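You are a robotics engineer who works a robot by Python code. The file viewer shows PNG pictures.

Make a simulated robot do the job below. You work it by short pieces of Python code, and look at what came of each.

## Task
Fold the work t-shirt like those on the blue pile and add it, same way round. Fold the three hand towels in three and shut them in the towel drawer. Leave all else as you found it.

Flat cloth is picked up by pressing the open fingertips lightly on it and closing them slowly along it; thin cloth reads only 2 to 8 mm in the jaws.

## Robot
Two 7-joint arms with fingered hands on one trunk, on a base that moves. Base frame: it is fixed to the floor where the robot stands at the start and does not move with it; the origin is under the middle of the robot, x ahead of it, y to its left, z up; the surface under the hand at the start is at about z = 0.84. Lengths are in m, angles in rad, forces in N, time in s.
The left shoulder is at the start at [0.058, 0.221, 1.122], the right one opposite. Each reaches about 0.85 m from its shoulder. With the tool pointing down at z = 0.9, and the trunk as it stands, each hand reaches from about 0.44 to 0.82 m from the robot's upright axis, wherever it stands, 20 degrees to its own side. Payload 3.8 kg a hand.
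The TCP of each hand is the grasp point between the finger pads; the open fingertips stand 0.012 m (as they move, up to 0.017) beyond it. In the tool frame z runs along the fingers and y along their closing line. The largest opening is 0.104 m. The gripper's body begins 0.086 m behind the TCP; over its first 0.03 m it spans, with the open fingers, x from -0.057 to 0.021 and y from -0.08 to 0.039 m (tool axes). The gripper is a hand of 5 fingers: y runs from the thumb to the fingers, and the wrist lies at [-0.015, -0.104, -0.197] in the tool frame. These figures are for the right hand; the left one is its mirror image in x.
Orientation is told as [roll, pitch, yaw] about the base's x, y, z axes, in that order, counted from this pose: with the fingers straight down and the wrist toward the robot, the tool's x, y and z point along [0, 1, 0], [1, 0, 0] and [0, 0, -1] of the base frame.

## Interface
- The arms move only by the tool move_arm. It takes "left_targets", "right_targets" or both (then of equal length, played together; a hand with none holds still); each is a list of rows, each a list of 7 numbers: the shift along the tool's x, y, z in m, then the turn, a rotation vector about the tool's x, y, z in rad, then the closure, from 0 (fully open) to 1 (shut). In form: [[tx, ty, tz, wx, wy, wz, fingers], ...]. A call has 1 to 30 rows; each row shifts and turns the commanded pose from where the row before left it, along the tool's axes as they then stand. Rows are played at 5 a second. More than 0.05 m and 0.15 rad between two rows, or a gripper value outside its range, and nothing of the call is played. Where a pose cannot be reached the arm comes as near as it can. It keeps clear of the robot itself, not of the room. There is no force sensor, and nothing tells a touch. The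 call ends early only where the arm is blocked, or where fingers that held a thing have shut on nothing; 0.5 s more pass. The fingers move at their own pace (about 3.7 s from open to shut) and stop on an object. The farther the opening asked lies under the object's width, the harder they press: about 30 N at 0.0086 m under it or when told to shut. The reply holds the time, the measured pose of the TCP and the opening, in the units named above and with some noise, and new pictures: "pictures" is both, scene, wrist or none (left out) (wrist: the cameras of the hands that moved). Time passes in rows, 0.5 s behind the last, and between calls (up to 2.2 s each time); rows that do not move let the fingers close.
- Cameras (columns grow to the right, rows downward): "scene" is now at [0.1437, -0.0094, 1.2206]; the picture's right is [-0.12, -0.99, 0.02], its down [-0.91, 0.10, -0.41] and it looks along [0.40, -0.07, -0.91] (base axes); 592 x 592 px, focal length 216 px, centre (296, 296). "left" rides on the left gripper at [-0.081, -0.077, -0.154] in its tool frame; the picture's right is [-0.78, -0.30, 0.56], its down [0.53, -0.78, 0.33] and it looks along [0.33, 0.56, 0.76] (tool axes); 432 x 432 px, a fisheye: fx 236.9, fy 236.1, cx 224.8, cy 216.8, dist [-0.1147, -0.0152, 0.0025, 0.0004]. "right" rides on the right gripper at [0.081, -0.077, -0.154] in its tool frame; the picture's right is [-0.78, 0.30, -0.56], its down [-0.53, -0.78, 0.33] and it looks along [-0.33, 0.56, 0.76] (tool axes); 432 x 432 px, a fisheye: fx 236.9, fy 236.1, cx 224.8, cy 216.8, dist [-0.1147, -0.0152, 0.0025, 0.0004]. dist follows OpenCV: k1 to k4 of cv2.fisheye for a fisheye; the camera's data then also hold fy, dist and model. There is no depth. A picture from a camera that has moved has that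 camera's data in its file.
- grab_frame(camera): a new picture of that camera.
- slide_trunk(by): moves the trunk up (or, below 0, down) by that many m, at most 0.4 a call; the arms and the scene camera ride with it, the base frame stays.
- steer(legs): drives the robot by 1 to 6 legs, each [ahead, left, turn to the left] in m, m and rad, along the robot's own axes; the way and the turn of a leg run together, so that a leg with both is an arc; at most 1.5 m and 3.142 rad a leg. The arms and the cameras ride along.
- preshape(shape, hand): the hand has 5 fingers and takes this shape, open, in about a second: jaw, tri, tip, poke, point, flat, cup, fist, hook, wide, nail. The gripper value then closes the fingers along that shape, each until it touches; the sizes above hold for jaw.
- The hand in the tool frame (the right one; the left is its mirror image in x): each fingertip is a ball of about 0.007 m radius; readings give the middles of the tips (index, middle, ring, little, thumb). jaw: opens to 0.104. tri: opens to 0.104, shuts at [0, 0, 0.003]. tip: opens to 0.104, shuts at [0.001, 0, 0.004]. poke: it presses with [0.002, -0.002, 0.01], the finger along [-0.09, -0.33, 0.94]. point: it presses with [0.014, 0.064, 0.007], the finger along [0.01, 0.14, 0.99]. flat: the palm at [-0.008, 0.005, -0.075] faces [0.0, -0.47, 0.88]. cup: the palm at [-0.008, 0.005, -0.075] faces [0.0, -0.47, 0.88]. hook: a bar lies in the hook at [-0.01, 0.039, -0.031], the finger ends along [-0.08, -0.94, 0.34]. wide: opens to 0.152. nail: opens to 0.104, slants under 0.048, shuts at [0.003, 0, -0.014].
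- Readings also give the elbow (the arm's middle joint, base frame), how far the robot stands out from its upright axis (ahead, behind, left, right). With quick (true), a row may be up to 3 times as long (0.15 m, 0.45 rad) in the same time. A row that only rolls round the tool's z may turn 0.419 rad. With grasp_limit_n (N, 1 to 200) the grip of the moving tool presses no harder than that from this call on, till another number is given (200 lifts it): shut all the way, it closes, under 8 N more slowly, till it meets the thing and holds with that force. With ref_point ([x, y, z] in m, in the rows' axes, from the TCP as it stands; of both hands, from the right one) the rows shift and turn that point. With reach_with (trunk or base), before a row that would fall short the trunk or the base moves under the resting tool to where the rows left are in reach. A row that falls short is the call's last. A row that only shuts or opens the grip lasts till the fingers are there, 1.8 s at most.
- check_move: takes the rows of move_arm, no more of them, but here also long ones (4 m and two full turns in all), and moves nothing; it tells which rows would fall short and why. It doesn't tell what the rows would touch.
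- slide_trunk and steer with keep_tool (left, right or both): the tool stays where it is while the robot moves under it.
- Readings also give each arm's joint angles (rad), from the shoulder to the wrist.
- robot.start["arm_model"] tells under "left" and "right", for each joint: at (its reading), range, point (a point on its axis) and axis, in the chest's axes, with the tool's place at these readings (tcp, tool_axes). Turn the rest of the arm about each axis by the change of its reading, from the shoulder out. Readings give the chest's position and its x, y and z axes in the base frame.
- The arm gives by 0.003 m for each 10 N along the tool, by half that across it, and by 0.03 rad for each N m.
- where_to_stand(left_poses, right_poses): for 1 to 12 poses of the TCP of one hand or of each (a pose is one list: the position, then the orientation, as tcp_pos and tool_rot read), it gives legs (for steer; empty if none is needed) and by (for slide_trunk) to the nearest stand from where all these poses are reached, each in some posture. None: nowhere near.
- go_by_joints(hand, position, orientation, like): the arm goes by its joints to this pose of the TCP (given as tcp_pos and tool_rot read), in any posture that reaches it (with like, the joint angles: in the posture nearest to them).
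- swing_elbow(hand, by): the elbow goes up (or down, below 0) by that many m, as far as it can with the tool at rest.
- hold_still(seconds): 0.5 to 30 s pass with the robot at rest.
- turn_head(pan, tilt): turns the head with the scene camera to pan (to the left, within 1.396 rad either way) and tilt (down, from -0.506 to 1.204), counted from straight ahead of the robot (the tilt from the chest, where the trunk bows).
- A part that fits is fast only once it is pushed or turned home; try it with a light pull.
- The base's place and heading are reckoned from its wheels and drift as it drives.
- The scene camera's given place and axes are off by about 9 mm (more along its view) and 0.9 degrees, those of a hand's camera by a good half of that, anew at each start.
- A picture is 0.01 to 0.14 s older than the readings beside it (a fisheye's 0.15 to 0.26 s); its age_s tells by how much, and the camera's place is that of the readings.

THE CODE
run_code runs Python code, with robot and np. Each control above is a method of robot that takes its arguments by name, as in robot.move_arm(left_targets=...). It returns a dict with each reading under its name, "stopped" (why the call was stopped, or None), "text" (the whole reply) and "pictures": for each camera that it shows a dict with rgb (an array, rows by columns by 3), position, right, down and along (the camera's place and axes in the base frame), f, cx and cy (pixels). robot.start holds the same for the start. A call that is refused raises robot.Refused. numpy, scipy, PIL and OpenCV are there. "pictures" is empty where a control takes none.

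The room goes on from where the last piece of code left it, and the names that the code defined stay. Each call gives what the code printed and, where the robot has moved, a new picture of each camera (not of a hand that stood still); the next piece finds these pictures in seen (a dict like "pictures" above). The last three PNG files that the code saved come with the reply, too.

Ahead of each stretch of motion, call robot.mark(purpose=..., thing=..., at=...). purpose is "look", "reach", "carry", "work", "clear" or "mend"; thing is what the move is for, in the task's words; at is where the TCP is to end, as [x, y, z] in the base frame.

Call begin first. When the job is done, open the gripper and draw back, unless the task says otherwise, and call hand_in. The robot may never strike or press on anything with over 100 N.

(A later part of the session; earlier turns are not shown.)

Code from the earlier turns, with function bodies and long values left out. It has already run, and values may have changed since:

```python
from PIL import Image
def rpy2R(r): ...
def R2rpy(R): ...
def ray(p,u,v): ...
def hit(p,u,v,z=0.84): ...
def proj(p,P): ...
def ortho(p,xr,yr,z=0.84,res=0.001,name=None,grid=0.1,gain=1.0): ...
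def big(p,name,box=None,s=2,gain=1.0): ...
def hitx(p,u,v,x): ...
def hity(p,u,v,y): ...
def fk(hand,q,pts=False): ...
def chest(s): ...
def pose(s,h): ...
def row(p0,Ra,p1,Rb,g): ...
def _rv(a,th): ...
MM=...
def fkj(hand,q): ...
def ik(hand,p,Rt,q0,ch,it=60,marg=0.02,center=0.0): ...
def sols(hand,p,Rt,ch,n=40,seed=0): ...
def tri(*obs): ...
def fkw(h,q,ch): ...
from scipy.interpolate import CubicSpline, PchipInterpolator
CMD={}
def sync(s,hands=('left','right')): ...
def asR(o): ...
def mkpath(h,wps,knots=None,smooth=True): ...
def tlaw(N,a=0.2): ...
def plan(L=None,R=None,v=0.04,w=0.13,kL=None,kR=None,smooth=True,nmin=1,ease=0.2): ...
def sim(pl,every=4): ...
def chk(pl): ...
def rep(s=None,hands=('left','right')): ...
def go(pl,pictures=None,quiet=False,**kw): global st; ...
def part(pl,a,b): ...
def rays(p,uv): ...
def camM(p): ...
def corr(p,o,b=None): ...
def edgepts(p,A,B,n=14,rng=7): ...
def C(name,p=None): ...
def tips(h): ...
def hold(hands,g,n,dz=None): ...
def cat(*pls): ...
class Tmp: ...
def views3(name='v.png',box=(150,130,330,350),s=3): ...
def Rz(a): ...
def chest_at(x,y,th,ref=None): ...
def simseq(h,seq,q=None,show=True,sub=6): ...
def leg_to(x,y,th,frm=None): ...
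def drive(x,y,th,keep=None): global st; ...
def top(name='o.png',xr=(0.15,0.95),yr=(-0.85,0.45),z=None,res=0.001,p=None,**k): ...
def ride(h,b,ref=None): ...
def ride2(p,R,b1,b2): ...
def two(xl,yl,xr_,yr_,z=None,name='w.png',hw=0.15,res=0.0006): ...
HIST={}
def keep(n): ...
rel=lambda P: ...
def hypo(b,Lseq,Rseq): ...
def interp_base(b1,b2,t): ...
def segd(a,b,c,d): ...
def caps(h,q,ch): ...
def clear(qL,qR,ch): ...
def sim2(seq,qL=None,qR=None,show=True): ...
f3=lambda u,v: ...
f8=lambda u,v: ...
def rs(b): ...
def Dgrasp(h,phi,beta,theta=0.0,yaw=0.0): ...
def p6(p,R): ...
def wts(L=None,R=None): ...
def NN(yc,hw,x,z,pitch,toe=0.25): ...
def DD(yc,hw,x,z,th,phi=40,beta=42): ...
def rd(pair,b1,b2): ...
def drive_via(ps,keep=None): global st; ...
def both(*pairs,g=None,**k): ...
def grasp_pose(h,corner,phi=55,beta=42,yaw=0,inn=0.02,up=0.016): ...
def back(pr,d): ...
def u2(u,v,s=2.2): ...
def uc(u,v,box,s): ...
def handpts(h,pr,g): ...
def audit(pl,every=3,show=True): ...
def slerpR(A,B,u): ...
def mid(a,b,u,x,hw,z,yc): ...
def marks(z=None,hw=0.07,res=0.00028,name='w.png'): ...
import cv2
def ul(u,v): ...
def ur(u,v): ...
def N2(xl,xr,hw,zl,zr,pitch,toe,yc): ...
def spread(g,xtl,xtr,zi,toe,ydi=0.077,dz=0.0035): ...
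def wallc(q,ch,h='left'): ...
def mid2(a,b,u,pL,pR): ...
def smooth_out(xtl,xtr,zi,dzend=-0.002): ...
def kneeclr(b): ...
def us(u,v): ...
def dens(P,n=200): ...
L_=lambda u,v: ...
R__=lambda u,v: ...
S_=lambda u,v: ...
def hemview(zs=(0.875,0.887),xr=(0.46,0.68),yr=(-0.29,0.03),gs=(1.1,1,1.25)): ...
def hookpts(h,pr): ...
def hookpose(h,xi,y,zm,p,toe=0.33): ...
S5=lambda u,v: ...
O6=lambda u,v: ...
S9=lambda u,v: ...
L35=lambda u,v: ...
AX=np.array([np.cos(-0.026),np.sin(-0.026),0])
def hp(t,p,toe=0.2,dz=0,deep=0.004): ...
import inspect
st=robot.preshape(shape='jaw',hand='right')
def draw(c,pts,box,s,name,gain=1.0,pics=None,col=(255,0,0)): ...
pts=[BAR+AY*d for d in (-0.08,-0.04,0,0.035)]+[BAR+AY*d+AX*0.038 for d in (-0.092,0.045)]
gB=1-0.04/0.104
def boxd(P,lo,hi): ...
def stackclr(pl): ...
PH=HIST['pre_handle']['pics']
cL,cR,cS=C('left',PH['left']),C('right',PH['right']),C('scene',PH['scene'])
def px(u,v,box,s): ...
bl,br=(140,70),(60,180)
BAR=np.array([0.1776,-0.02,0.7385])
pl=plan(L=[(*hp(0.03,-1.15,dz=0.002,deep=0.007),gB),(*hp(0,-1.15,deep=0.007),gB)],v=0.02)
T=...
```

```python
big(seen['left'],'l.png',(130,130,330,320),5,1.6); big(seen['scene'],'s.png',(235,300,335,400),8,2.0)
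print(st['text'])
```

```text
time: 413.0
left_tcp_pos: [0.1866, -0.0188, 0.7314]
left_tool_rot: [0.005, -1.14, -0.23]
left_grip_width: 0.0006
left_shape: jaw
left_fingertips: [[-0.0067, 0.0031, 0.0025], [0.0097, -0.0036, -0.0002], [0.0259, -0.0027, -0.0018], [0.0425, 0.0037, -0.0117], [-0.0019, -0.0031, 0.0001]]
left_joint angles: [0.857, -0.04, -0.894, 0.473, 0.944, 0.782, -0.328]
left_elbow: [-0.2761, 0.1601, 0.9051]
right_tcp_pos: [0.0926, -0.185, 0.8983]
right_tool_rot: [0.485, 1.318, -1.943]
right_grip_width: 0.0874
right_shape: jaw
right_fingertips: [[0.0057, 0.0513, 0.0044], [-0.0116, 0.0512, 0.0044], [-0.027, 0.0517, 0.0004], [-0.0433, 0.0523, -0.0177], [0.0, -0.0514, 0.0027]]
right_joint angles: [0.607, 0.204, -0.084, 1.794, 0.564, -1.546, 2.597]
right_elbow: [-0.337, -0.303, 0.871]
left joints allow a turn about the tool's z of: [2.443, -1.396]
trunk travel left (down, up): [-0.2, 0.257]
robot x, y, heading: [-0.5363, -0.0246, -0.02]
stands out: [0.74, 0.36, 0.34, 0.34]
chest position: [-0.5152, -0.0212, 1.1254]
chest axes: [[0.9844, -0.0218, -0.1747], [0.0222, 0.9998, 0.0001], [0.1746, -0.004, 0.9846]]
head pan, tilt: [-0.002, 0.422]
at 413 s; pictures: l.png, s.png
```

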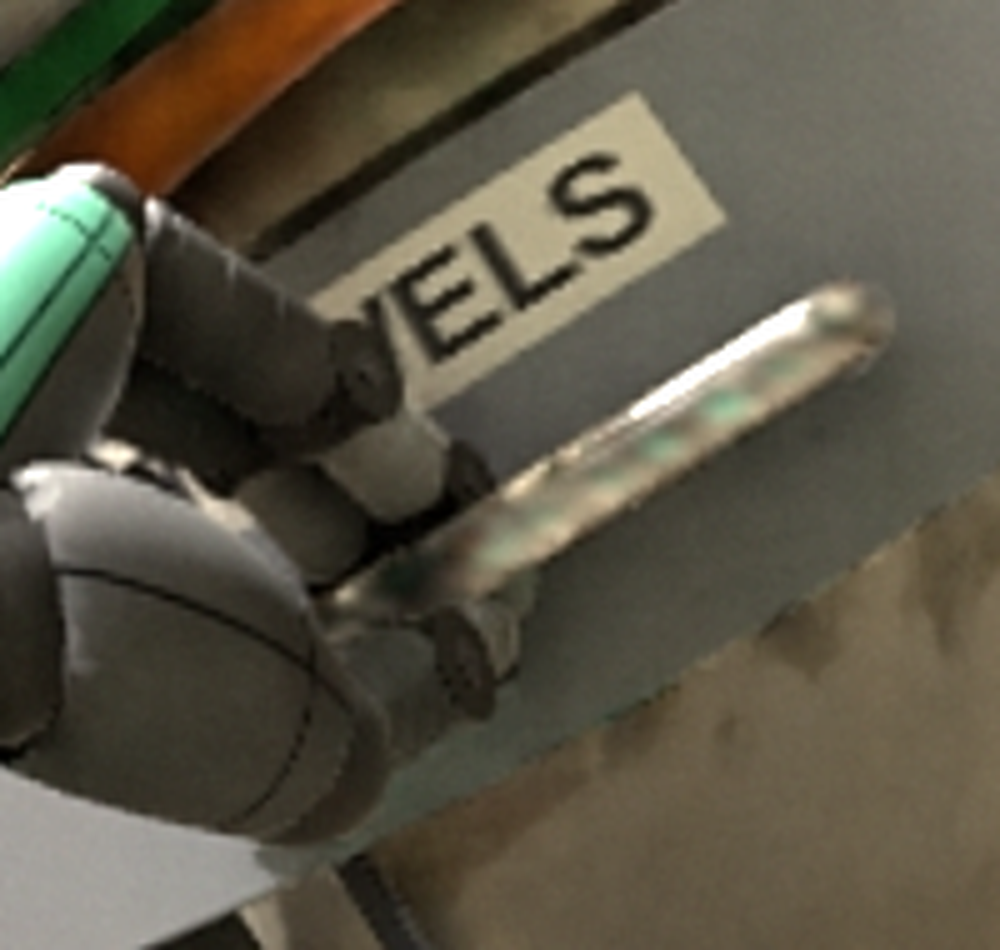

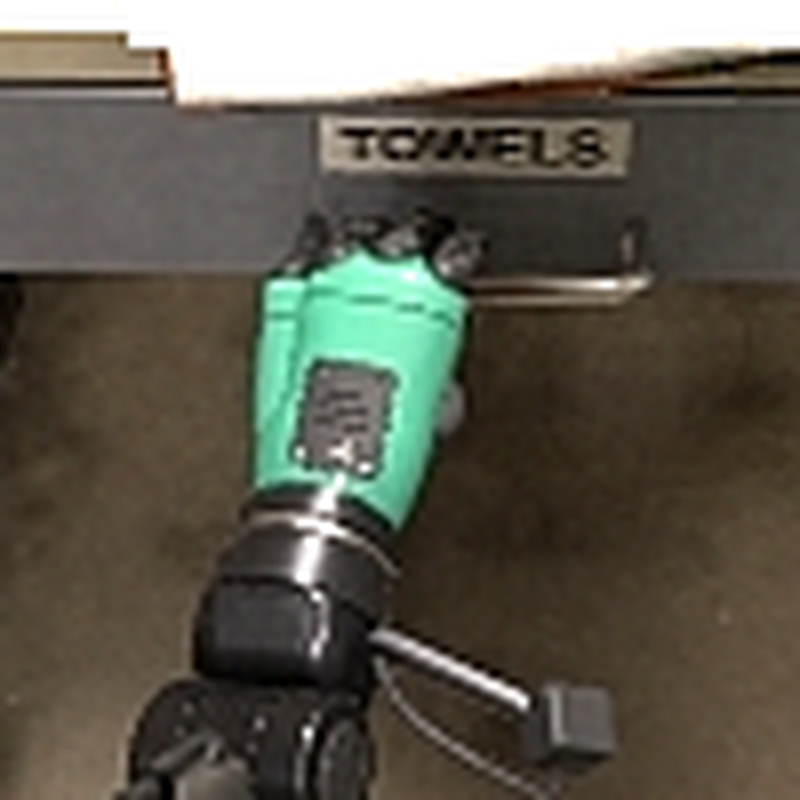

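```python
pm,Rm=pose(st,'left'); BT=Rm.T@(BAR-pm); print(BT)
def hb(t,p,toe=0.2):
    R=rpy2R([0,p,-toe-0.026]); return (BAR-AX*t-R@BT+[0,0,0.001],R)
print(hb(0,-1.15)[0],pm)
pl=plan(L=[(*hb(0.02,-1.14),1),(*hb(0.10,-1.05),1),(*hb(0.18,-0.92),1)],v=0.022,ease=0.3)
audit(pl,30); chk(pl)
robot.mark(purpose='work',thing='towel drawer',at=[float(v) for v in hb(0.18,-0.92)[0]])
go(pl,pictures='both'); keep('open18')
```

```text
[-0.003  0.003 -0.011]
[ 0.187 -0.019  0.732] [ 0.187 -0.019  0.731]
9  l [ 0.005 -0.014  0.731] g1.00 q [ 0.03  0.08 -0.49  1.65  1.3   0.3  -1.28] elb [-0.49  0.21  0.83] low 0.716 r [ 0.09  -0.185  0.9  ] g0.15 q [ 0.6   0.2  -0.08  1.81  0.57 -1.55  2.6 ] elb [-0.34 -0.3   0.87] low 0.839 0.177
rows 10 minclear (np.float64(0.156), 'cam', 'hand') err 0.0001 Lelb ymax 0.226 zmin 0.826 Relb ymin -0.303 zmin 0.870
CHECK: every row is in reach
t 415.5 stopped None base [-0.5363, -0.0246, -0.02] chest [-0.5163, -0.0215, 1.1261] out [0.65, 0.36, 0.34, 0.34]
  left [0.0075, -0.0145, 0.7272] [0.003, -0.914, -0.23] w 0.0 elb [-0.462, 0.244, 0.83] q [0.124, 0.216, -0.634, 1.632, 1.51, 0.44, -1.34] dev [ 0.003 -0.001 -0.004]
at 416 s; pictures: scene, left
```

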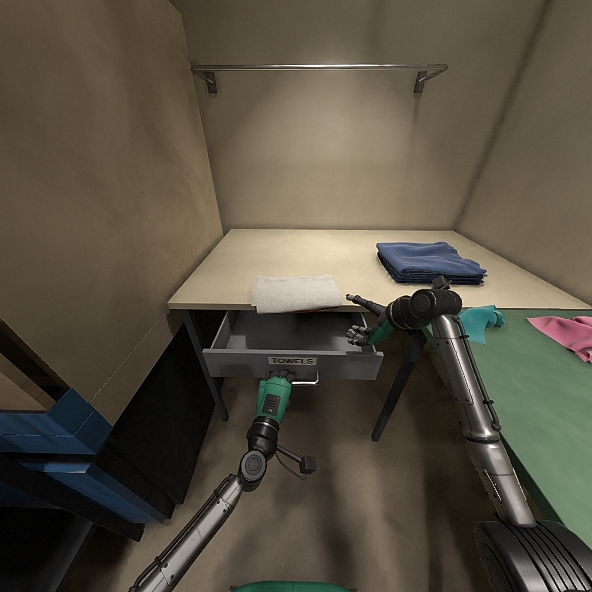

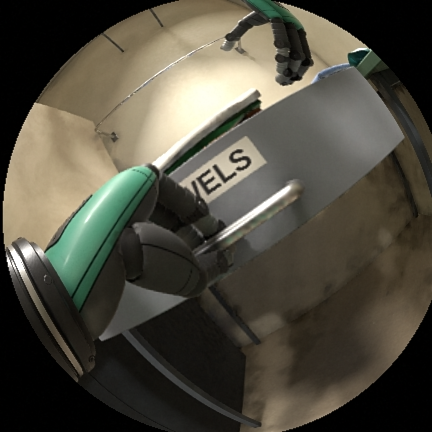

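```python
pr=robot.grab_frame(camera='right')['pictures']['right']; HIST['open18']['pics']['right']=pr
PO=HIST['open18']['pics']
big(PO['scene'],'s.png',(190,290,400,400),5,2.2); big(pr,'r.png',(60,60,380,380),3,2.2)
```

```text
at 416 s; pictures: s.png, r.png
```

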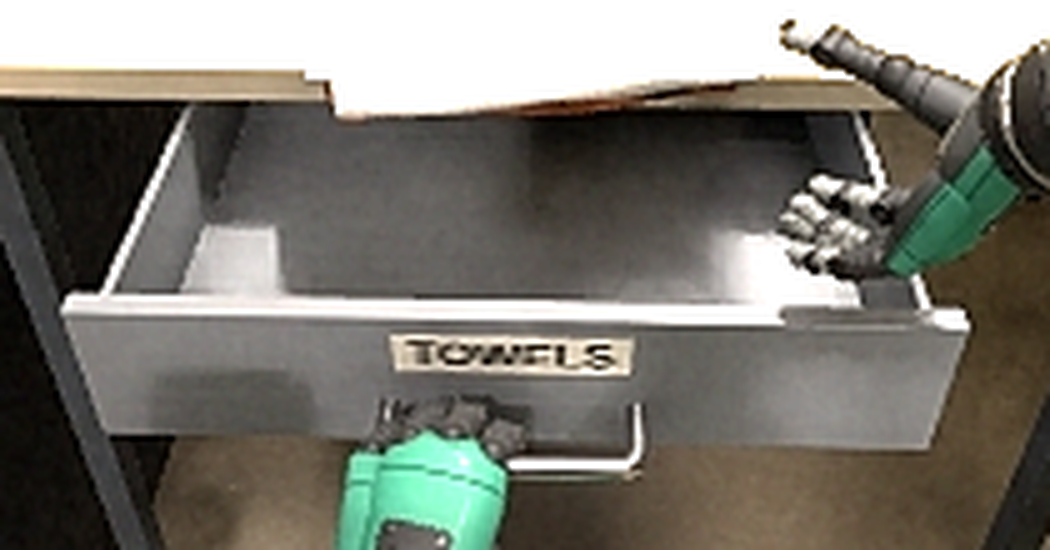

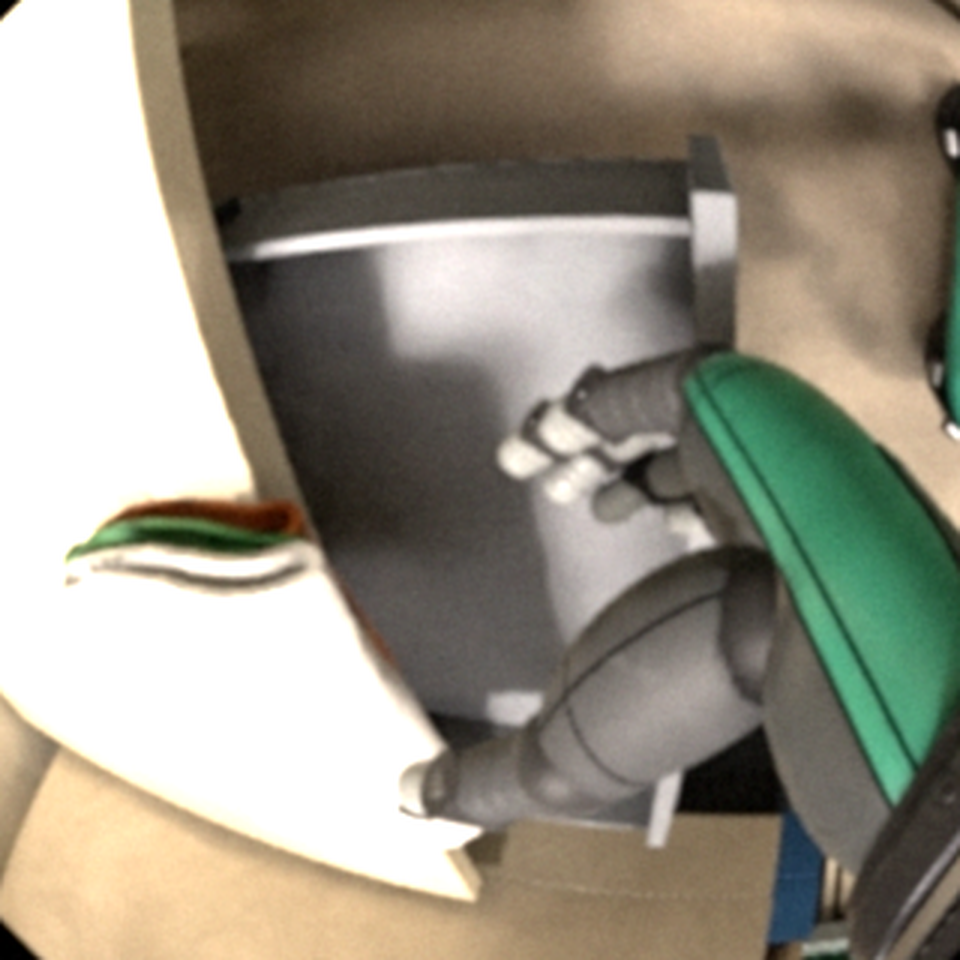

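```python
cL,cR,cS=C('left',PO['left']),C('right',PO['right']),C('scene',PO['scene'])
S=lambda u,v:(cS,*px(u,v,(190,290),5)); Rr=lambda u,v:(cR,*px(u,v,(60,60),3))
print('front top right outer',tri(S(968,324),Rr(737,196),(cL,357,68)))
print('front bottom right outer',tri(S(930,449),Rr(714,137),(cL,404,140)))
print('front top right inner',tri(S(962,311),Rr(692,192)))
print('front top left outer',tri(S(62,309),Rr(664,846)))
print('right wall top at front',tri(S(925,310),Rr(690,228)))
print('light corner L',tri(S(275,228),Rr(490,693)))
print('light corner R',tri(S(712,236),Rr(398,355)))
for a in [(105,292),(150,190),(190,107)]: print('left wall top',hit(*S(*a),z=0.80))
for a in [(178,292),(205,228),(245,120)]: print('left wall foot', [hit(*S(*a),z=z).round(3) for z in (0.68,0.70,0.72)])
for a in [(690,228),(450,233),(240,255)]: print('right wall top',hit(*Rr(*a),z=0.80))
print('visible floor far',hit(*S(260,105),z=0.70))
```

```text
front top right outer (array([ 0.029, -0.268,  0.808]), np.float64(0.0053))
front bottom right outer (array([ 0.031, -0.267,  0.701]), np.float64(0.0041))
front top right inner (array([ 0.043, -0.267,  0.807]), np.float64(0.0021))
front top left outer (array([0.044, 0.218, 0.811]), np.float64(0.0016))
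right wall top at front (array([ 0.046, -0.251,  0.801]), np.float64(0.0004))
light corner L (array([0.202, 0.146, 0.716]), np.float64(0.0028))
light corner R (array([ 0.198, -0.162,  0.714]), np.float64(0.0056))
left wall top [0.064 0.203 0.8  ]
left wall top [0.147 0.201 0.8  ]
left wall top [0.229 0.197 0.8  ]
left wall foot [array([0.172, 0.212, 0.68 ]), array([0.154, 0.204, 0.7  ]), array([0.136, 0.196, 0.72 ])]
left wall foot [array([0.235, 0.209, 0.68 ]), array([0.215, 0.2  , 0.7  ]), array([0.194, 0.192, 0.72 ])]
left wall foot [array([0.363, 0.205, 0.68 ]), array([0.339, 0.197, 0.7  ]), array([0.314, 0.189, 0.72 ])]
right wall top [ 0.046 -0.251  0.8  ]
right wall top [ 0.126 -0.252  0.8  ]
right wall top [ 0.215 -0.255  0.8  ]
visible floor far [0.358 0.189 0.7  ]
at 416 s; pictures: none, as the robot has not moved
```

```python
BT=BT+np.array([0,0,0.0])
def hb(t,p,toe=0.2,dz=-0.001):
    R=rpy2R([0,p,-toe-0.026]); return (BAR-AX*t-R@BT+[0,0,dz],R)
with Tmp() as T:
    T.add(plan(L=[(*hb(0.225,-0.83),1)],v=0.02)); T.add(plan(L=[(*hb(0.255,-0.77),1)],v=0.015)); T.add(plan(L=[(*hb(0.28,-0.72),1)],v=0.015))
audit(T.pl,30); chk(T.pl)
robot.mark(purpose='work',thing='towel drawer',at=[float(v) for v in hb(0.28,-0.72)[0]])
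go(plan(L=[(*hb(0.225,-0.83),1)],v=0.02),pictures='both',grasp_limit_n=15)
big(st['pictures']['scene'],'s.png',(190,290,400,420),5,2.2)
```

```text
7  l [-0.097 -0.011  0.728] g1.00 q [-0.18  0.26 -0.62  1.99  1.97  0.5  -1.92] elb [-0.55  0.26  0.84] low 0.713 r [ 0.09  -0.185  0.9  ] g0.15 q [ 0.6   0.2  -0.08  1.8   0.57 -1.55  2.6 ] elb [-0.34 -0.3   0.87] low 0.839 0.138
rows 8 minclear (np.float64(0.138), 'cam', 'elbow') err 0.0000 Lelb ymax 0.260 zmin 0.830 Relb ymin -0.303 zmin 0.871
CHECK: every row is in reach
t 416.6 stopped None base [-0.5364, -0.0245, -0.02] chest [-0.5168, -0.0212, 1.1261] out [0.65, 0.36, 0.34, 0.34]
  left [-0.0385, -0.0125, 0.7256] [0.002, -0.827, -0.225] w 0.0 elb [-0.509, 0.242, 0.8307] q [-0.04, 0.201, -0.586, 1.801, 1.724, 0.412, -1.648] dev [ 0.002 -0.    -0.003]
at 417 s; pictures: scene, left, s.png
```

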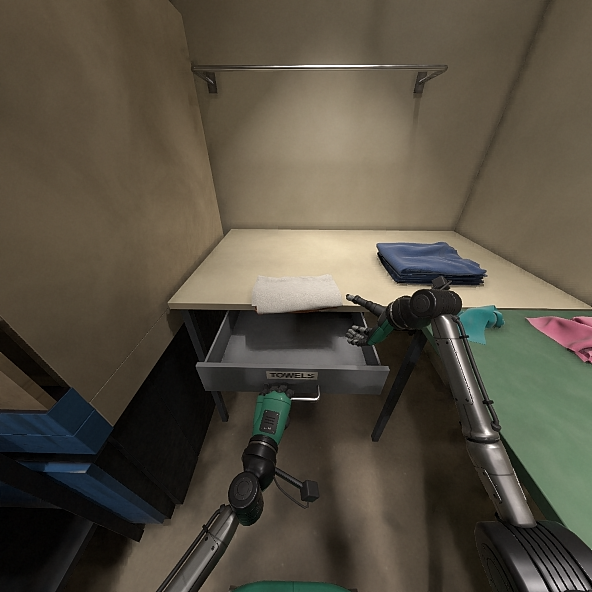

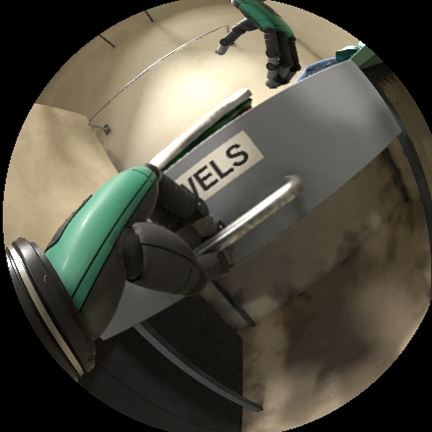

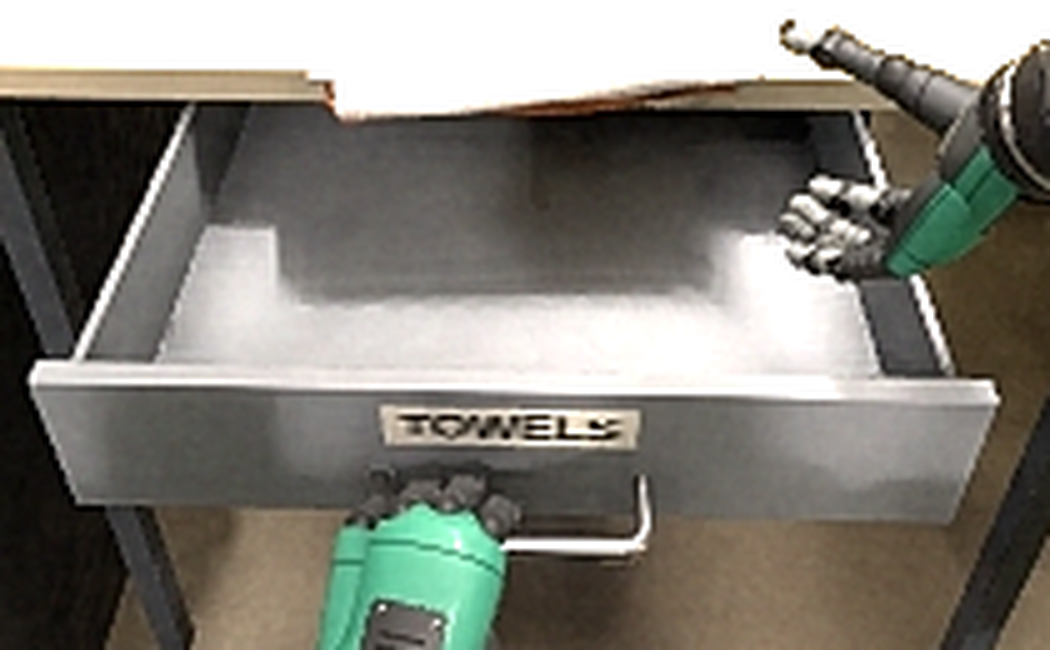

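```python
ok=go(plan(L=[(*hb(0.255,-0.77),1)],v=0.016))
dv=st['left_tcp_pos'][0]-CMD['left'][0][0]
if ok and dv<0.005:
    go(plan(L=[(*hb(0.28,-0.72),1)],v=0.015),pictures='both')
    big(st['pictures']['scene'],'s.png',(180,290,410,440),5,2.2)
```

```text
t 417.5 stopped None base [-0.5363, -0.0246, -0.02] chest [-0.5164, -0.0213, 1.1256] out [0.65, 0.36, 0.34, 0.34]
  left [-0.069, -0.0114, 0.725] [-0.002, -0.768, -0.224] w 0.0 elb [-0.5293, 0.253, 0.8358] q [-0.112, 0.239, -0.611, 1.906, 1.881, 0.459, -1.812] dev [ 0.002  0.    -0.003]
t 418.4 stopped None base [-0.5363, -0.0246, -0.02] chest [-0.5164, -0.0212, 1.1256] out [0.65, 0.36, 0.35, 0.34]
  left [-0.0944, -0.0112, 0.7246] [-0.005, -0.719, -0.222] w 0.0 elb [-0.544, 0.2619, 0.8411] q [-0.166, 0.272, -0.634, 1.981, 1.967, 0.51, -1.902] dev [ 0.003 -0.001 -0.003]
at 418 s; pictures: scene, left, s.png
```

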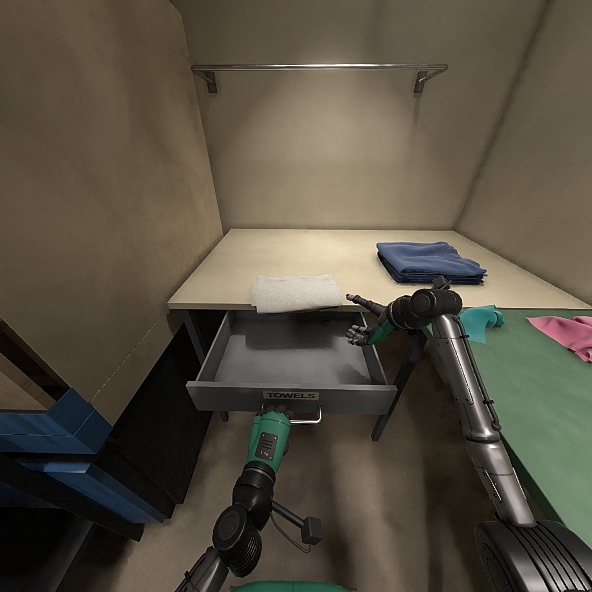

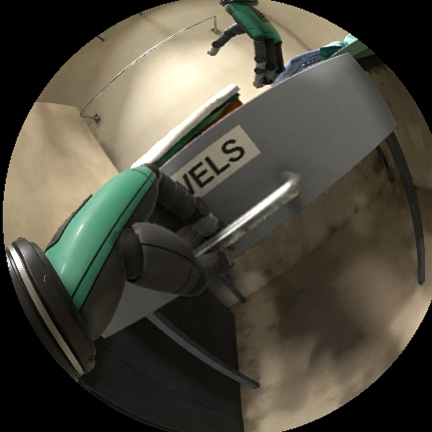

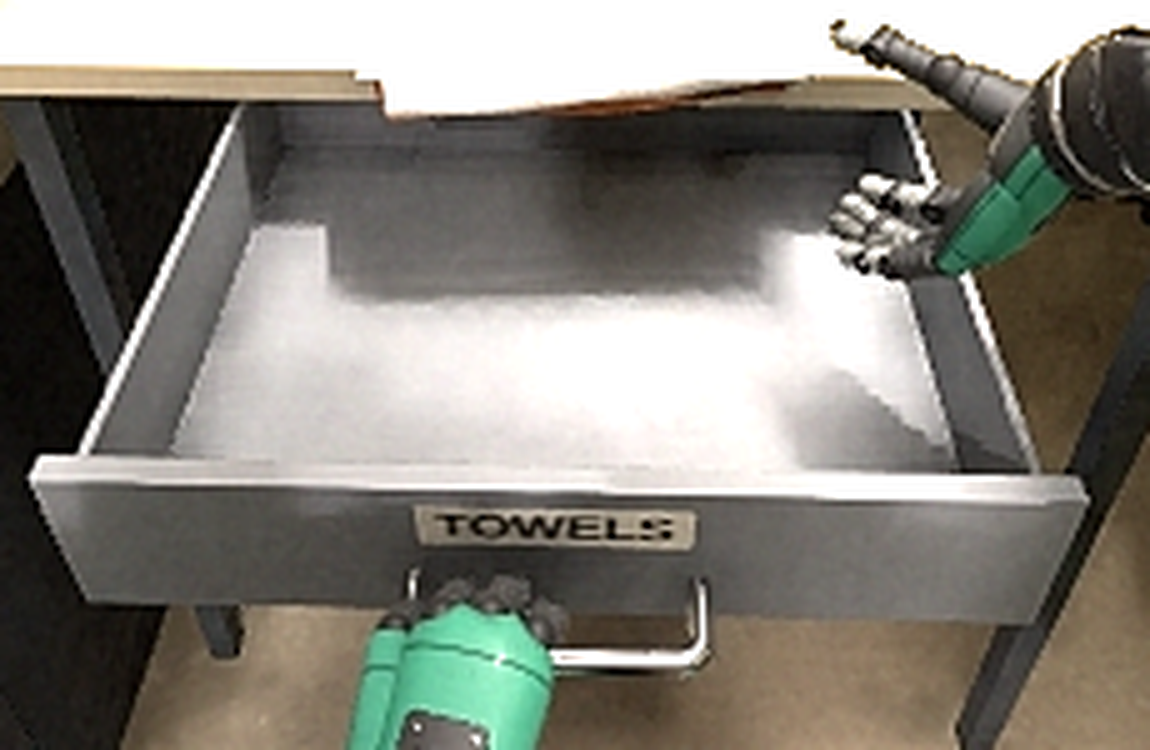

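```python
keep('open28'); PO2=HIST['open28']['pics']; PO2['right']=robot.grab_frame(camera='right')['pictures']['right']
def frontview(c,pic,x,yr=(-0.2,0.13),zr=(0.79,0.91),res=0.0003,gain=1.5):
    p=C(c,pic); ys=np.arange(yr[1],yr[0],-res); zs=np.arange(zr[1],zr[0],-res); Z,Y=np.meshgrid(zs,ys,indexing='ij')
    Pp=np.stack([np.full_like(Z,x),Y,Z],-1).reshape(-1,3); uv=proj(p,Pp).reshape(Z.shape+(2,)).astype(np.float32)
    im=cv2.remap(np.ascontiguousarray(p['rgb']),uv[...,0],uv[...,1],cv2.INTER_CUBIC); im=np.clip(im*float(gain),0,255).astype(np.uint8); ov=im.copy()
    for z in np.arange(0.70,0.95,0.01):
        r=int((zr[1]-z)/res); cv2.line(ov,(0,r),(im.shape[1],r),(255,255,0),1); cv2.putText(im,'%.2f'%z,(2,r-2),0,0.4,(255,0,0),1); cv2.putText(ov,'%.2f'%z,(2,r-2),0,0.4,(255,0,0),1)
    for y in np.arange(-0.3,0.3,0.02):
        cc=int((yr[1]-y)/res); cv2.line(ov,(cc,0),(cc,im.shape[0]),(255,255,0),1); cv2.putText(im,'%.2f'%y,(cc+2,12),0,0.4,(255,0,0),1); cv2.putText(ov,'%.2f'%y,(cc+2,12),0,0.4,(255,0,0),1)
    return cv2.addWeighted(ov,0.3,im,0.7,0)
Image.fromarray(np.vstack([frontview('left',PH['left'],0.18),frontview('scene',PH['scene'],0.18,gain=1.6),frontview('right',PH['right'],0.18,gain=2)])).save('f.png')
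for c in ('left','scene','right'): print(c,C(c,PH[c])['position'])
cS=C('scene',PO2['scene']); S=lambda u,v:(cS,*px(u,v,(180,290),5))
print('front top inner',hit(*S(38,456),z=0.808),hit(*S(1080,477),z=0.808),'outer',hit(*S(30,477),z=0.808),hit(*S(1088,498),z=0.808))
print('back foot',hit(*S(287,150),z=0.713),hit(*S(868,155),z=0.713),'side feet',hit(*S(172,452),z=0.713),hit(*S(958,468),z=0.713))
```

```text
left [-0.074 -0.044  0.738]
scene [-0.355 -0.03   1.261]
right [ 0.039 -0.321  1.014]
front top inner [-0.045  0.222  0.808] [-0.06  -0.265  0.808] outer [-0.056  0.221  0.808] [-0.07  -0.264  0.808]
back foot [0.285 0.191 0.713] [ 0.276 -0.257  0.713] side feet [0.021 0.199 0.713] [ 0.008 -0.247  0.713]
at 418 s; pictures: f.png
```

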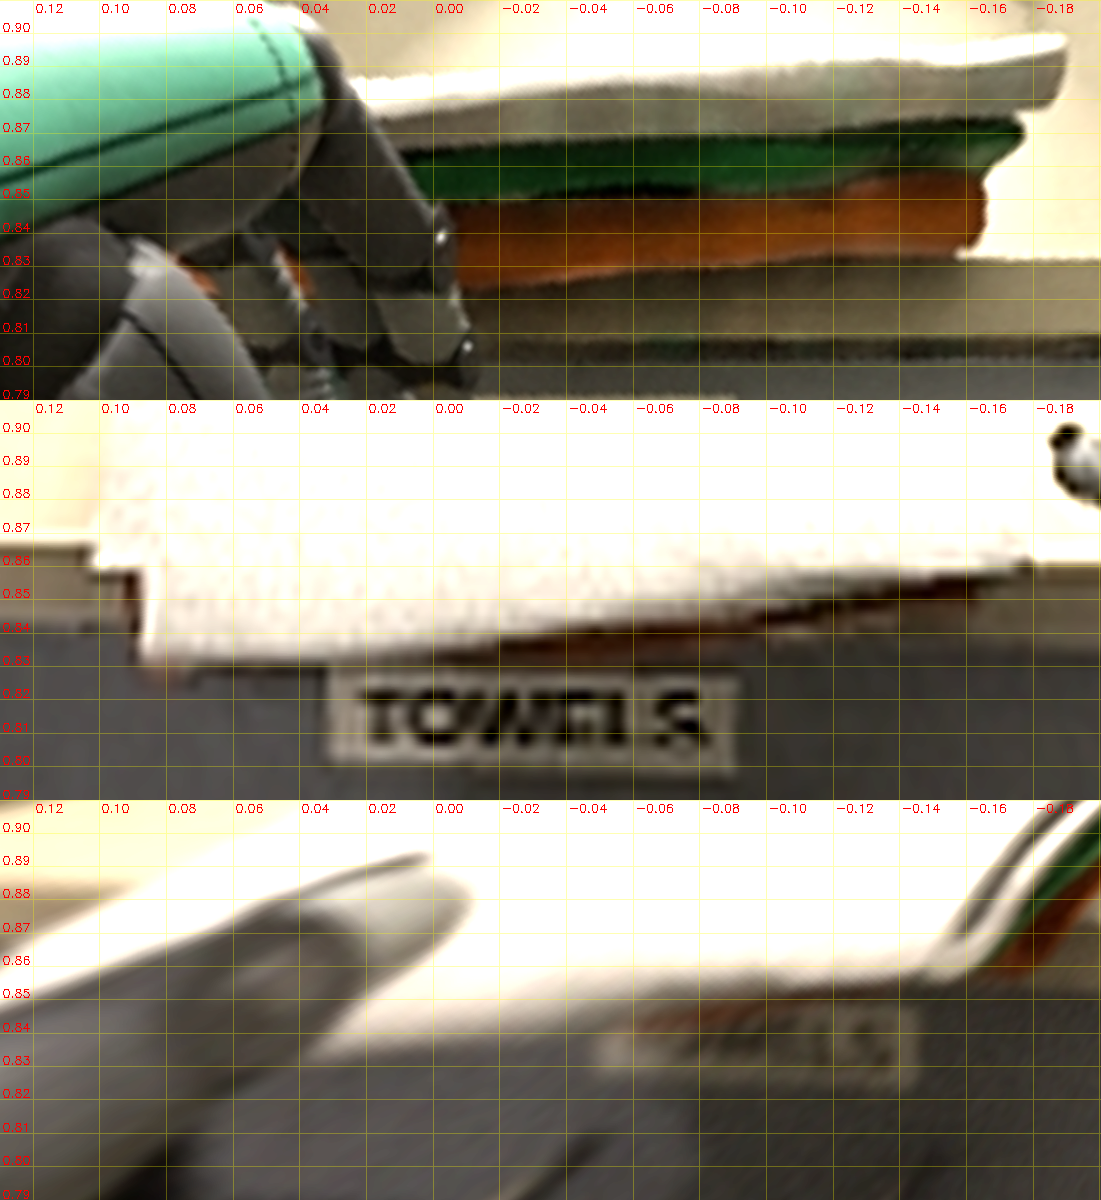

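```python
print({k:(v['st']['chest position'],v['st']['chest axes'][0]) for k,v in HIST.items() if abs(v['st']['chest position'][2]-1.125)>0.01})
print(MM['right']['rg'])
import copy
def ik2(h,p,R,q,ch,q2min=0.2):
    rg=MM[h]['rg']; old=rg[1].copy()
    if q[0]<0.72: rg[1,0]=min(q2min,q[1]+0.1)-0.02
    try: return ik(h,p,R,q,ch)
    finally: rg[1]=old
def track(h,seq,q,ch,n=8,start=None):
    p0,Ra=start or CMD[h][:2]; out=[]
    for p1,Rb in seq:
        p1=np.array(p1,float); Rb=asR(Rb)
        for u in np.linspace(0,1,n+1)[1:]: q,e,Pj=ik2(h,p0+(p1-p0)*u,slerpR(Ra,Rb,u),q,ch)
        out.append((q.copy(),e,Pj)); p0,Ra=p1,Rb
    return out
ch0=chest(st); qR=np.array(st['right_joint angles'])
for dz in (0,0.08):
  ch=(ch0[0]+[0,0,dz],ch0[1])
  for phi,beta,th in [(42,20,80),(30,15,90),(25,10,90),(20,10,95),(30,10,100)]:
    seq=[([0.19,-0.11,0.865],Dgrasp('right',phi,beta,th)),([0.10,-0.11,0.93],Dgrasp('right',phi,beta,th)),([0.10,-0.11,0.85],Dgrasp('right',phi,beta,th-15)),([0.04,-0.11,0.75],Dgrasp('right',phi,beta+15,th-5))]
    print(dz,phi,beta,th)
    for q,e,Pj in track('right',seq,qR,ch): print('   ',q.round(2),'elb',Pj[3].round(3),'ERR %.3f'%e if e>1e-3 else '')
```

```text
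{'pre_o': ([-0.0139, -0.0593, 1.2196], [0.9957, -0.0564, -0.0735]), 'o2': ([-0.0136, -0.0593, 1.2192], [0.9957, -0.0564, -0.074]), 'o_lay': ([-0.2099, -0.1359, 1.2197], [0.9973, -0.0013, -0.0734]), 'o_f1': ([-0.2098, -0.136, 1.2194], [0.9973, -0.0013, -0.0737]), 'o_hem': ([-0.1055, -0.1357, 1.2192], [0.9973, -0.0012, -0.0741]), 'orange_done': ([-0.1057, -0.1359, 1.2194], [0.9973, -0.0012, -0.0737]), 'g_lay': ([-0.1981, -0.132, 1.2188], [0.9972, -0.0029, -0.0742]), 'g_f1': ([-0.1982, -0.132, 1.2191], [0.9973, -0.0029, -0.0739]), 'g_rel': ([-0.1977, -0.132, 1.2185], [0.9972, -0.0029, -0.0748]), 'green_done': ([-0.104, -0.132, 1.2187], [0.9972, -0.0026, -0.0742]), 'w_lay': ([-0.1983, -0.1393, 1.2191], [0.9972, 0.0056, -0.0742]), 'w_f1': ([-0.1984, -0.1393, 1.2192], [0.9972, 0.0056, -0.0741]), 'w_rel': ([-0.1985, -0.1393, 1.2192], [0.9973, 0.0056, -0.0739]), 'white_done': ([-0.1029, -0.139, 1.218], [0.9972, 0.0047, -0.0748])}
[[-1.152  2.967]
 [-0.401  2.566]
 [-2.566  2.566]
 [ 0.035  2.513]
 [-2.862  2.862]
 [-2.007  2.007]
 [-3.002  3.002]]
0 42 20 80
    [ 0.9   0.1  -0.3   1.25  0.52 -1.25  2.62] elb [-0.268 -0.267  0.919] 
    [ 0.73  0.17 -0.28  1.77  0.51 -1.55  2.79] elb [-0.306 -0.288  0.888] 
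    [ 0.45  0.22 -0.32  1.77  0.42 -1.02  2.67] elb [-0.377 -0.301  0.851] 
    [ 0.41  0.2  -0.4   1.75  0.28 -1.35  2.81] elb [-0.389 -0.293  0.845] 
0 30 15 90
    [ 0.92  0.06 -0.32  1.26  0.43 -1.3   2.91] elb [-0.265 -0.258  0.922] 
    [ 0.73  0.05 -0.24  1.77  0.35 -1.64  2.98] elb [-0.303 -0.254  0.886] 
    [ 0.47  0.2  -0.36  1.79  0.31 -1.09  2.98] elb [-0.373 -0.294  0.851] 
    [ 0.44  0.2  -0.39  1.74  0.33 -1.41  2.98] elb [-0.382 -0.293  0.848] ERR 0.016
0 25 10 90
    [ 0.83  0.04 -0.29  1.33  0.34 -1.21  2.98] elb [-0.281 -0.25   0.905] 
    [ 0.66  0.2  -0.27  1.82  0.49 -1.45  2.98] elb [-0.323 -0.297  0.878] ERR 0.041
    [ 0.4   0.2  -0.33  1.8   0.3  -0.94  2.98] elb [-0.391 -0.294  0.845] ERR 0.015
    [ 0.35  0.2  -0.34  1.78  0.32 -1.29  2.98] elb [-0.404 -0.293  0.84 ] ERR 0.031
0 20 10 95
    [ 0.86 -0.12 -0.14  1.29  0.14 -1.33  2.98] elb [-0.276 -0.208  0.913] 
    [ 0.68  0.03 -0.19  1.79  0.3  -1.61  2.98] elb [-0.314 -0.249  0.878] ERR 0.039
    [ 0.42  0.2  -0.3   1.8   0.35 -1.03  2.98] elb [-0.385 -0.295  0.847] ERR 0.041
    [ 0.39  0.2  -0.31  1.75  0.37 -1.36  2.98] elb [-0.395 -0.294  0.843] ERR 0.056
0 30 10 100
    [ 0.97  0.03 -0.27  1.18  0.46 -1.38  2.9 ] elb [-0.253 -0.25   0.935] 
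    [ 0.78 -0.01 -0.18  1.71  0.37 -1.74  2.98] elb [-0.292 -0.24   0.895] 
    [ 0.52  0.2  -0.34  1.77  0.41 -1.19  2.98] elb [-0.36  -0.294  0.857] ERR 0.002
    [ 0.5   0.2  -0.37  1.68  0.43 -1.49  2.98] elb [-0.366 -0.293  0.854] ERR 0.018
0.08 42 20 80
    [ 0.86  0.13 -0.39  1.1   0.59 -1.03  2.58] elb [-0.278 -0.275  0.99 ] 
    [ 0.62  0.26 -0.37  1.7   0.54 -1.32  2.8 ] elb [-0.335 -0.31   0.954] 
    [ 0.41  0.26 -0.4   1.6   0.44 -0.78  2.65] elb [-0.389 -0.31   0.929] 
    [ 0.38  0.21 -0.46  1.56  0.28 -1.11  2.8 ] elb [-0.398 -0.294  0.922] 
0.08 30 15 90
    [ 0.87  0.11 -0.43  1.12  0.51 -1.08  2.9 ] elb [-0.275 -0.269  0.992] 
    [ 0.62  0.2  -0.34  1.7   0.47 -1.39  2.98] elb [-0.333 -0.295  0.952] ERR 0.013
    [ 0.41  0.2  -0.39  1.62  0.3  -0.86  2.94] elb [-0.39  -0.293  0.924] 
    [ 0.41  0.2  -0.44  1.54  0.32 -1.18  2.98] elb [-0.391 -0.291  0.924] ERR 0.011
0.08 25 10 90
    [ 0.79  0.08 -0.38  1.18  0.39 -0.99  2.98] elb [-0.292 -0.26   0.976] 
    [ 0.54  0.2  -0.31  1.74  0.44 -1.27  2.98] elb [-0.353 -0.295  0.94 ] ERR 0.029
    [ 0.36  0.2  -0.38  1.62  0.28 -0.72  2.98] elb [-0.404 -0.292  0.92 ] ERR 0.011
    [ 0.33  0.2  -0.4   1.57  0.31 -1.06  2.98] elb [-0.411 -0.292  0.918] ERR 0.026
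0.08 20 10 95
    [ 0.79 -0.08 -0.2   1.15  0.18 -1.12  2.98] elb [-0.289 -0.218  0.979] 
    [ 0.57  0.2  -0.28  1.71  0.46 -1.34  2.98] elb [-0.345 -0.296  0.945] ERR 0.056
    [ 0.37  0.2  -0.35  1.63  0.33 -0.82  2.98] elb [-0.4   -0.293  0.922] ERR 0.034
    [ 0.36  0.2  -0.36  1.55  0.37 -1.14  2.98] elb [-0.403 -0.293  0.921] ERR 0.049
0.08 30 10 100
    [ 0.92  0.07 -0.37  1.04  0.54 -1.17  2.88] elb [-0.264 -0.259  1.003] 
    [ 0.68  0.2  -0.32  1.64  0.56 -1.46  2.98] elb [-0.32  -0.296  0.96 ] ERR 0.019
    [ 0.45  0.2  -0.38  1.61  0.39 -0.97  2.94] elb [-0.379 -0.294  0.929] 
    [ 0.46  0.2  -0.44  1.49  0.42 -1.27  2.98] elb [-0.375 -0.291  0.93 ] ERR 0.010
at 418 s; pictures: none, as the robot has not moved
```

```python
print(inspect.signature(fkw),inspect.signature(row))
DRW=[([-0.068,-0.27,0.70],[-0.046,0.222,0.809]),([-0.05,0.195,0.70],[0.21,0.207,0.801]),([-0.05,-0.258,0.70],[0.21,-0.245,0.801]),([-0.05,-0.26,0.69],[0.3,0.21,0.713]),([0.204,-0.9,0.812],[0.9,0.45,0.842])]
DN=['front','wallL','wallR','floor','table']
def handspheres(h,pr,g):
    "spheres (centre, radius) for a jaw hand"
    s=1 if h=='right' else -1; o=0.052*(1-g)
    Sx=[]
    for fx,fy,fz in [(0.006,0.007+o,0.004),(-0.011,0.007+o,0.004),(-0.028,0.008+o,0),(-0.043,0.01+o*0.92,-0.015)]:
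        Sx+= [([fx,fy,fz],0.007),([fx,0.03+o*0.65,fz-0.018],0.009),([fx,0.042+o*0.3,-0.042],0.01),([fx-0.002,0.028,-0.078],0.012)]
    Sx+=[([0,-0.008-o,0.003],0.007),([0,-0.028-o*0.6,-0.022],0.01),([0,-0.042-o*0.25,-0.06],0.016),([-0.003,-0.012,-0.108],0.024),([-0.034,-0.012,-0.108],0.024),([-0.017,-0.045,-0.13],0.034),([-0.015,-0.075,-0.165],0.036),([-0.015,-0.104,-0.197],0.05),([0.081,-0.077,-0.154],0.025)]
    Pp=np.array([a for a,b in Sx])*[s,1,1]
    return np.array(pr[0])+Pp@asR(pr[1]).T,np.array([b for a,b in Sx])
def envclr(h,pr,g,boxes=DRW):
    Pp,r=handspheres(h,pr,g); return [round(float((boxd(Pp,lo,hi)-r).min()),3) for lo,hi in boxes]
print(envclr('left',CMD['left'][:2],1))
qL=np.array(st['left_joint angles']); ch0=chest(st)
p0,Ra=CMD['left'][:2]
w1=(p0-Ra[:,2]*0.04+[-0.004,0,0],Ra)
Q1=track('left',[w1],qL,ch0)[0][0]; print('Q1',Q1)
Lw=(np.array([0.085,0.10,0.895]),Dgrasp('left',40,18,82))
Q3,e,Pj=ik2('left',Lw[0],Lw[1],np.array([0.6,0.25,-0.1,1.79,0.56,-1.5,2.6]),ch0); print('Q3',Q3,e,Pj[3])
w2=(np.array([-0.115,0.04,0.865]),rpy2R([0,-0.35,-0.2]))
Q2,e,Pj=ik2('left',w2[0],w2[1],np.array([0.0,0.3,-0.5,2.25,1.0,-0.6,-0.6]),ch0); print('Q2',Q2,e,Pj[3])
f=PchipInterpolator([0,0.12,0.45,1],np.array([qL,Q1,Q2,Q3]))
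for u in np.linspace(0,1,21):
    q=f(u); p,R,Pj=fkw('left',q,ch0); print('%.2f'%u,q.round(2),p.round(3),R2rpy(R).round(2),'elb',Pj[3].round(2),envclr('left',(p,R),0.5))
```

```text
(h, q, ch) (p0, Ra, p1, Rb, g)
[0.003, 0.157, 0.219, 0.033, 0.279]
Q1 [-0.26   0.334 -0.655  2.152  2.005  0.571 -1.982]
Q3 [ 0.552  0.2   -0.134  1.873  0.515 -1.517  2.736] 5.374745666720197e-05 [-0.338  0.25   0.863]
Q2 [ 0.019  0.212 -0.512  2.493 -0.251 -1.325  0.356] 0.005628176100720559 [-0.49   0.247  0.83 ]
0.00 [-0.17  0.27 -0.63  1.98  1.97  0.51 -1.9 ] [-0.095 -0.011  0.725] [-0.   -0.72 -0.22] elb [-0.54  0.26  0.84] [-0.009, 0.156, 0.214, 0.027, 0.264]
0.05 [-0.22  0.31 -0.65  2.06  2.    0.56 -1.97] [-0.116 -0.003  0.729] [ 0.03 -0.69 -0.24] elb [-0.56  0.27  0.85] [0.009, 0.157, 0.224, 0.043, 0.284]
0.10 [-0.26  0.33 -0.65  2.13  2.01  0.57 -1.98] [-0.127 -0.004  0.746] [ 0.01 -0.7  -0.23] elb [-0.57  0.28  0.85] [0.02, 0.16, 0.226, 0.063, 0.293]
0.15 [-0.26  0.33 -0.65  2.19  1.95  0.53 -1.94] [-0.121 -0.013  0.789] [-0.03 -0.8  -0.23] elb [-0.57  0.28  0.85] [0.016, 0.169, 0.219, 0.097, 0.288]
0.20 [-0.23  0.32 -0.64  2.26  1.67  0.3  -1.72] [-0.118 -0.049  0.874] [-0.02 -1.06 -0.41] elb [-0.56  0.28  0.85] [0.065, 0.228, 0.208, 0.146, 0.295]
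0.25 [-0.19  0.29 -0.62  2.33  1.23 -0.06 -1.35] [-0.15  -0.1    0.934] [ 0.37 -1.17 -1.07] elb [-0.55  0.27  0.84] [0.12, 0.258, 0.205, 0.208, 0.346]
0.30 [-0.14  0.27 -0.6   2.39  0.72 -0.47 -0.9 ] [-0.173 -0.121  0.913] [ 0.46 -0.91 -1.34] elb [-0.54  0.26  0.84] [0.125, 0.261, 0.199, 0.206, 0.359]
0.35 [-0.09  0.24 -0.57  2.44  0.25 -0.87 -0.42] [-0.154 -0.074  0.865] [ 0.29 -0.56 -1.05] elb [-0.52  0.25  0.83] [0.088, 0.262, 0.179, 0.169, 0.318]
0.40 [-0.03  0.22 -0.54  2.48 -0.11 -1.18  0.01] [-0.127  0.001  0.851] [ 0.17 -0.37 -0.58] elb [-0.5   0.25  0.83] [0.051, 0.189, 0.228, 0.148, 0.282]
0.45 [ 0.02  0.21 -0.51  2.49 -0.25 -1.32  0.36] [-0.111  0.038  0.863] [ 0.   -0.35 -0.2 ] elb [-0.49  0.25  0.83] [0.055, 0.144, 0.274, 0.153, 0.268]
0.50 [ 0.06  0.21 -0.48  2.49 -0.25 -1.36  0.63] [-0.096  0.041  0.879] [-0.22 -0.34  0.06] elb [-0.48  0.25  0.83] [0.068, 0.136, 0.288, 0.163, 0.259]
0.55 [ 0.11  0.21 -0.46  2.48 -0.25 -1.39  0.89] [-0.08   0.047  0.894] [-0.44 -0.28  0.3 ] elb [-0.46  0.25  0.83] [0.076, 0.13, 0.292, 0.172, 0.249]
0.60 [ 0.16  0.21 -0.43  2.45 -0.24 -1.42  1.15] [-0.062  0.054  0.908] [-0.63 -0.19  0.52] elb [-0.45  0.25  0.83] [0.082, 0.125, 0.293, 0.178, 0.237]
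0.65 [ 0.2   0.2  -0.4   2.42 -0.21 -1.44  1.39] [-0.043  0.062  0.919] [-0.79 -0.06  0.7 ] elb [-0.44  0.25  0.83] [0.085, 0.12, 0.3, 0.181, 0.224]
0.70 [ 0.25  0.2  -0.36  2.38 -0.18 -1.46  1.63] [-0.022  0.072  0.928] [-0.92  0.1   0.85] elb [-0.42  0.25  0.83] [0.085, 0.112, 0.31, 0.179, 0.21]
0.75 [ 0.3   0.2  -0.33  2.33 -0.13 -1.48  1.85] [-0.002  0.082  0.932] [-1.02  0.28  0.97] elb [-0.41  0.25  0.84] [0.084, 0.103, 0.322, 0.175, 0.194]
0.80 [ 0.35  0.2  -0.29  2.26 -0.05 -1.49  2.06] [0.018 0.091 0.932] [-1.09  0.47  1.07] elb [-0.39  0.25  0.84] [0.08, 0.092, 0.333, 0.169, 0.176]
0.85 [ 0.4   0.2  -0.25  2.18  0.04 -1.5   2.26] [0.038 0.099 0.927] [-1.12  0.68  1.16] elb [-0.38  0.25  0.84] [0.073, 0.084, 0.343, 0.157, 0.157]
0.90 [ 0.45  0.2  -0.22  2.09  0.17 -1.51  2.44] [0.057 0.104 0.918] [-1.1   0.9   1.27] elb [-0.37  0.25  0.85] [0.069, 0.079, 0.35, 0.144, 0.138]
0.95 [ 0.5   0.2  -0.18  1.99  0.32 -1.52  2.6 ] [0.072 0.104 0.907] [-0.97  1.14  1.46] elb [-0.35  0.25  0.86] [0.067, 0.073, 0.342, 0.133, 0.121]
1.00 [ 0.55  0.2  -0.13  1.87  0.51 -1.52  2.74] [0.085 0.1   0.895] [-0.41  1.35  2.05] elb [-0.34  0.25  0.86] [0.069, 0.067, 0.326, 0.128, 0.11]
at 418 s; pictures: none, as the robot has not moved
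```

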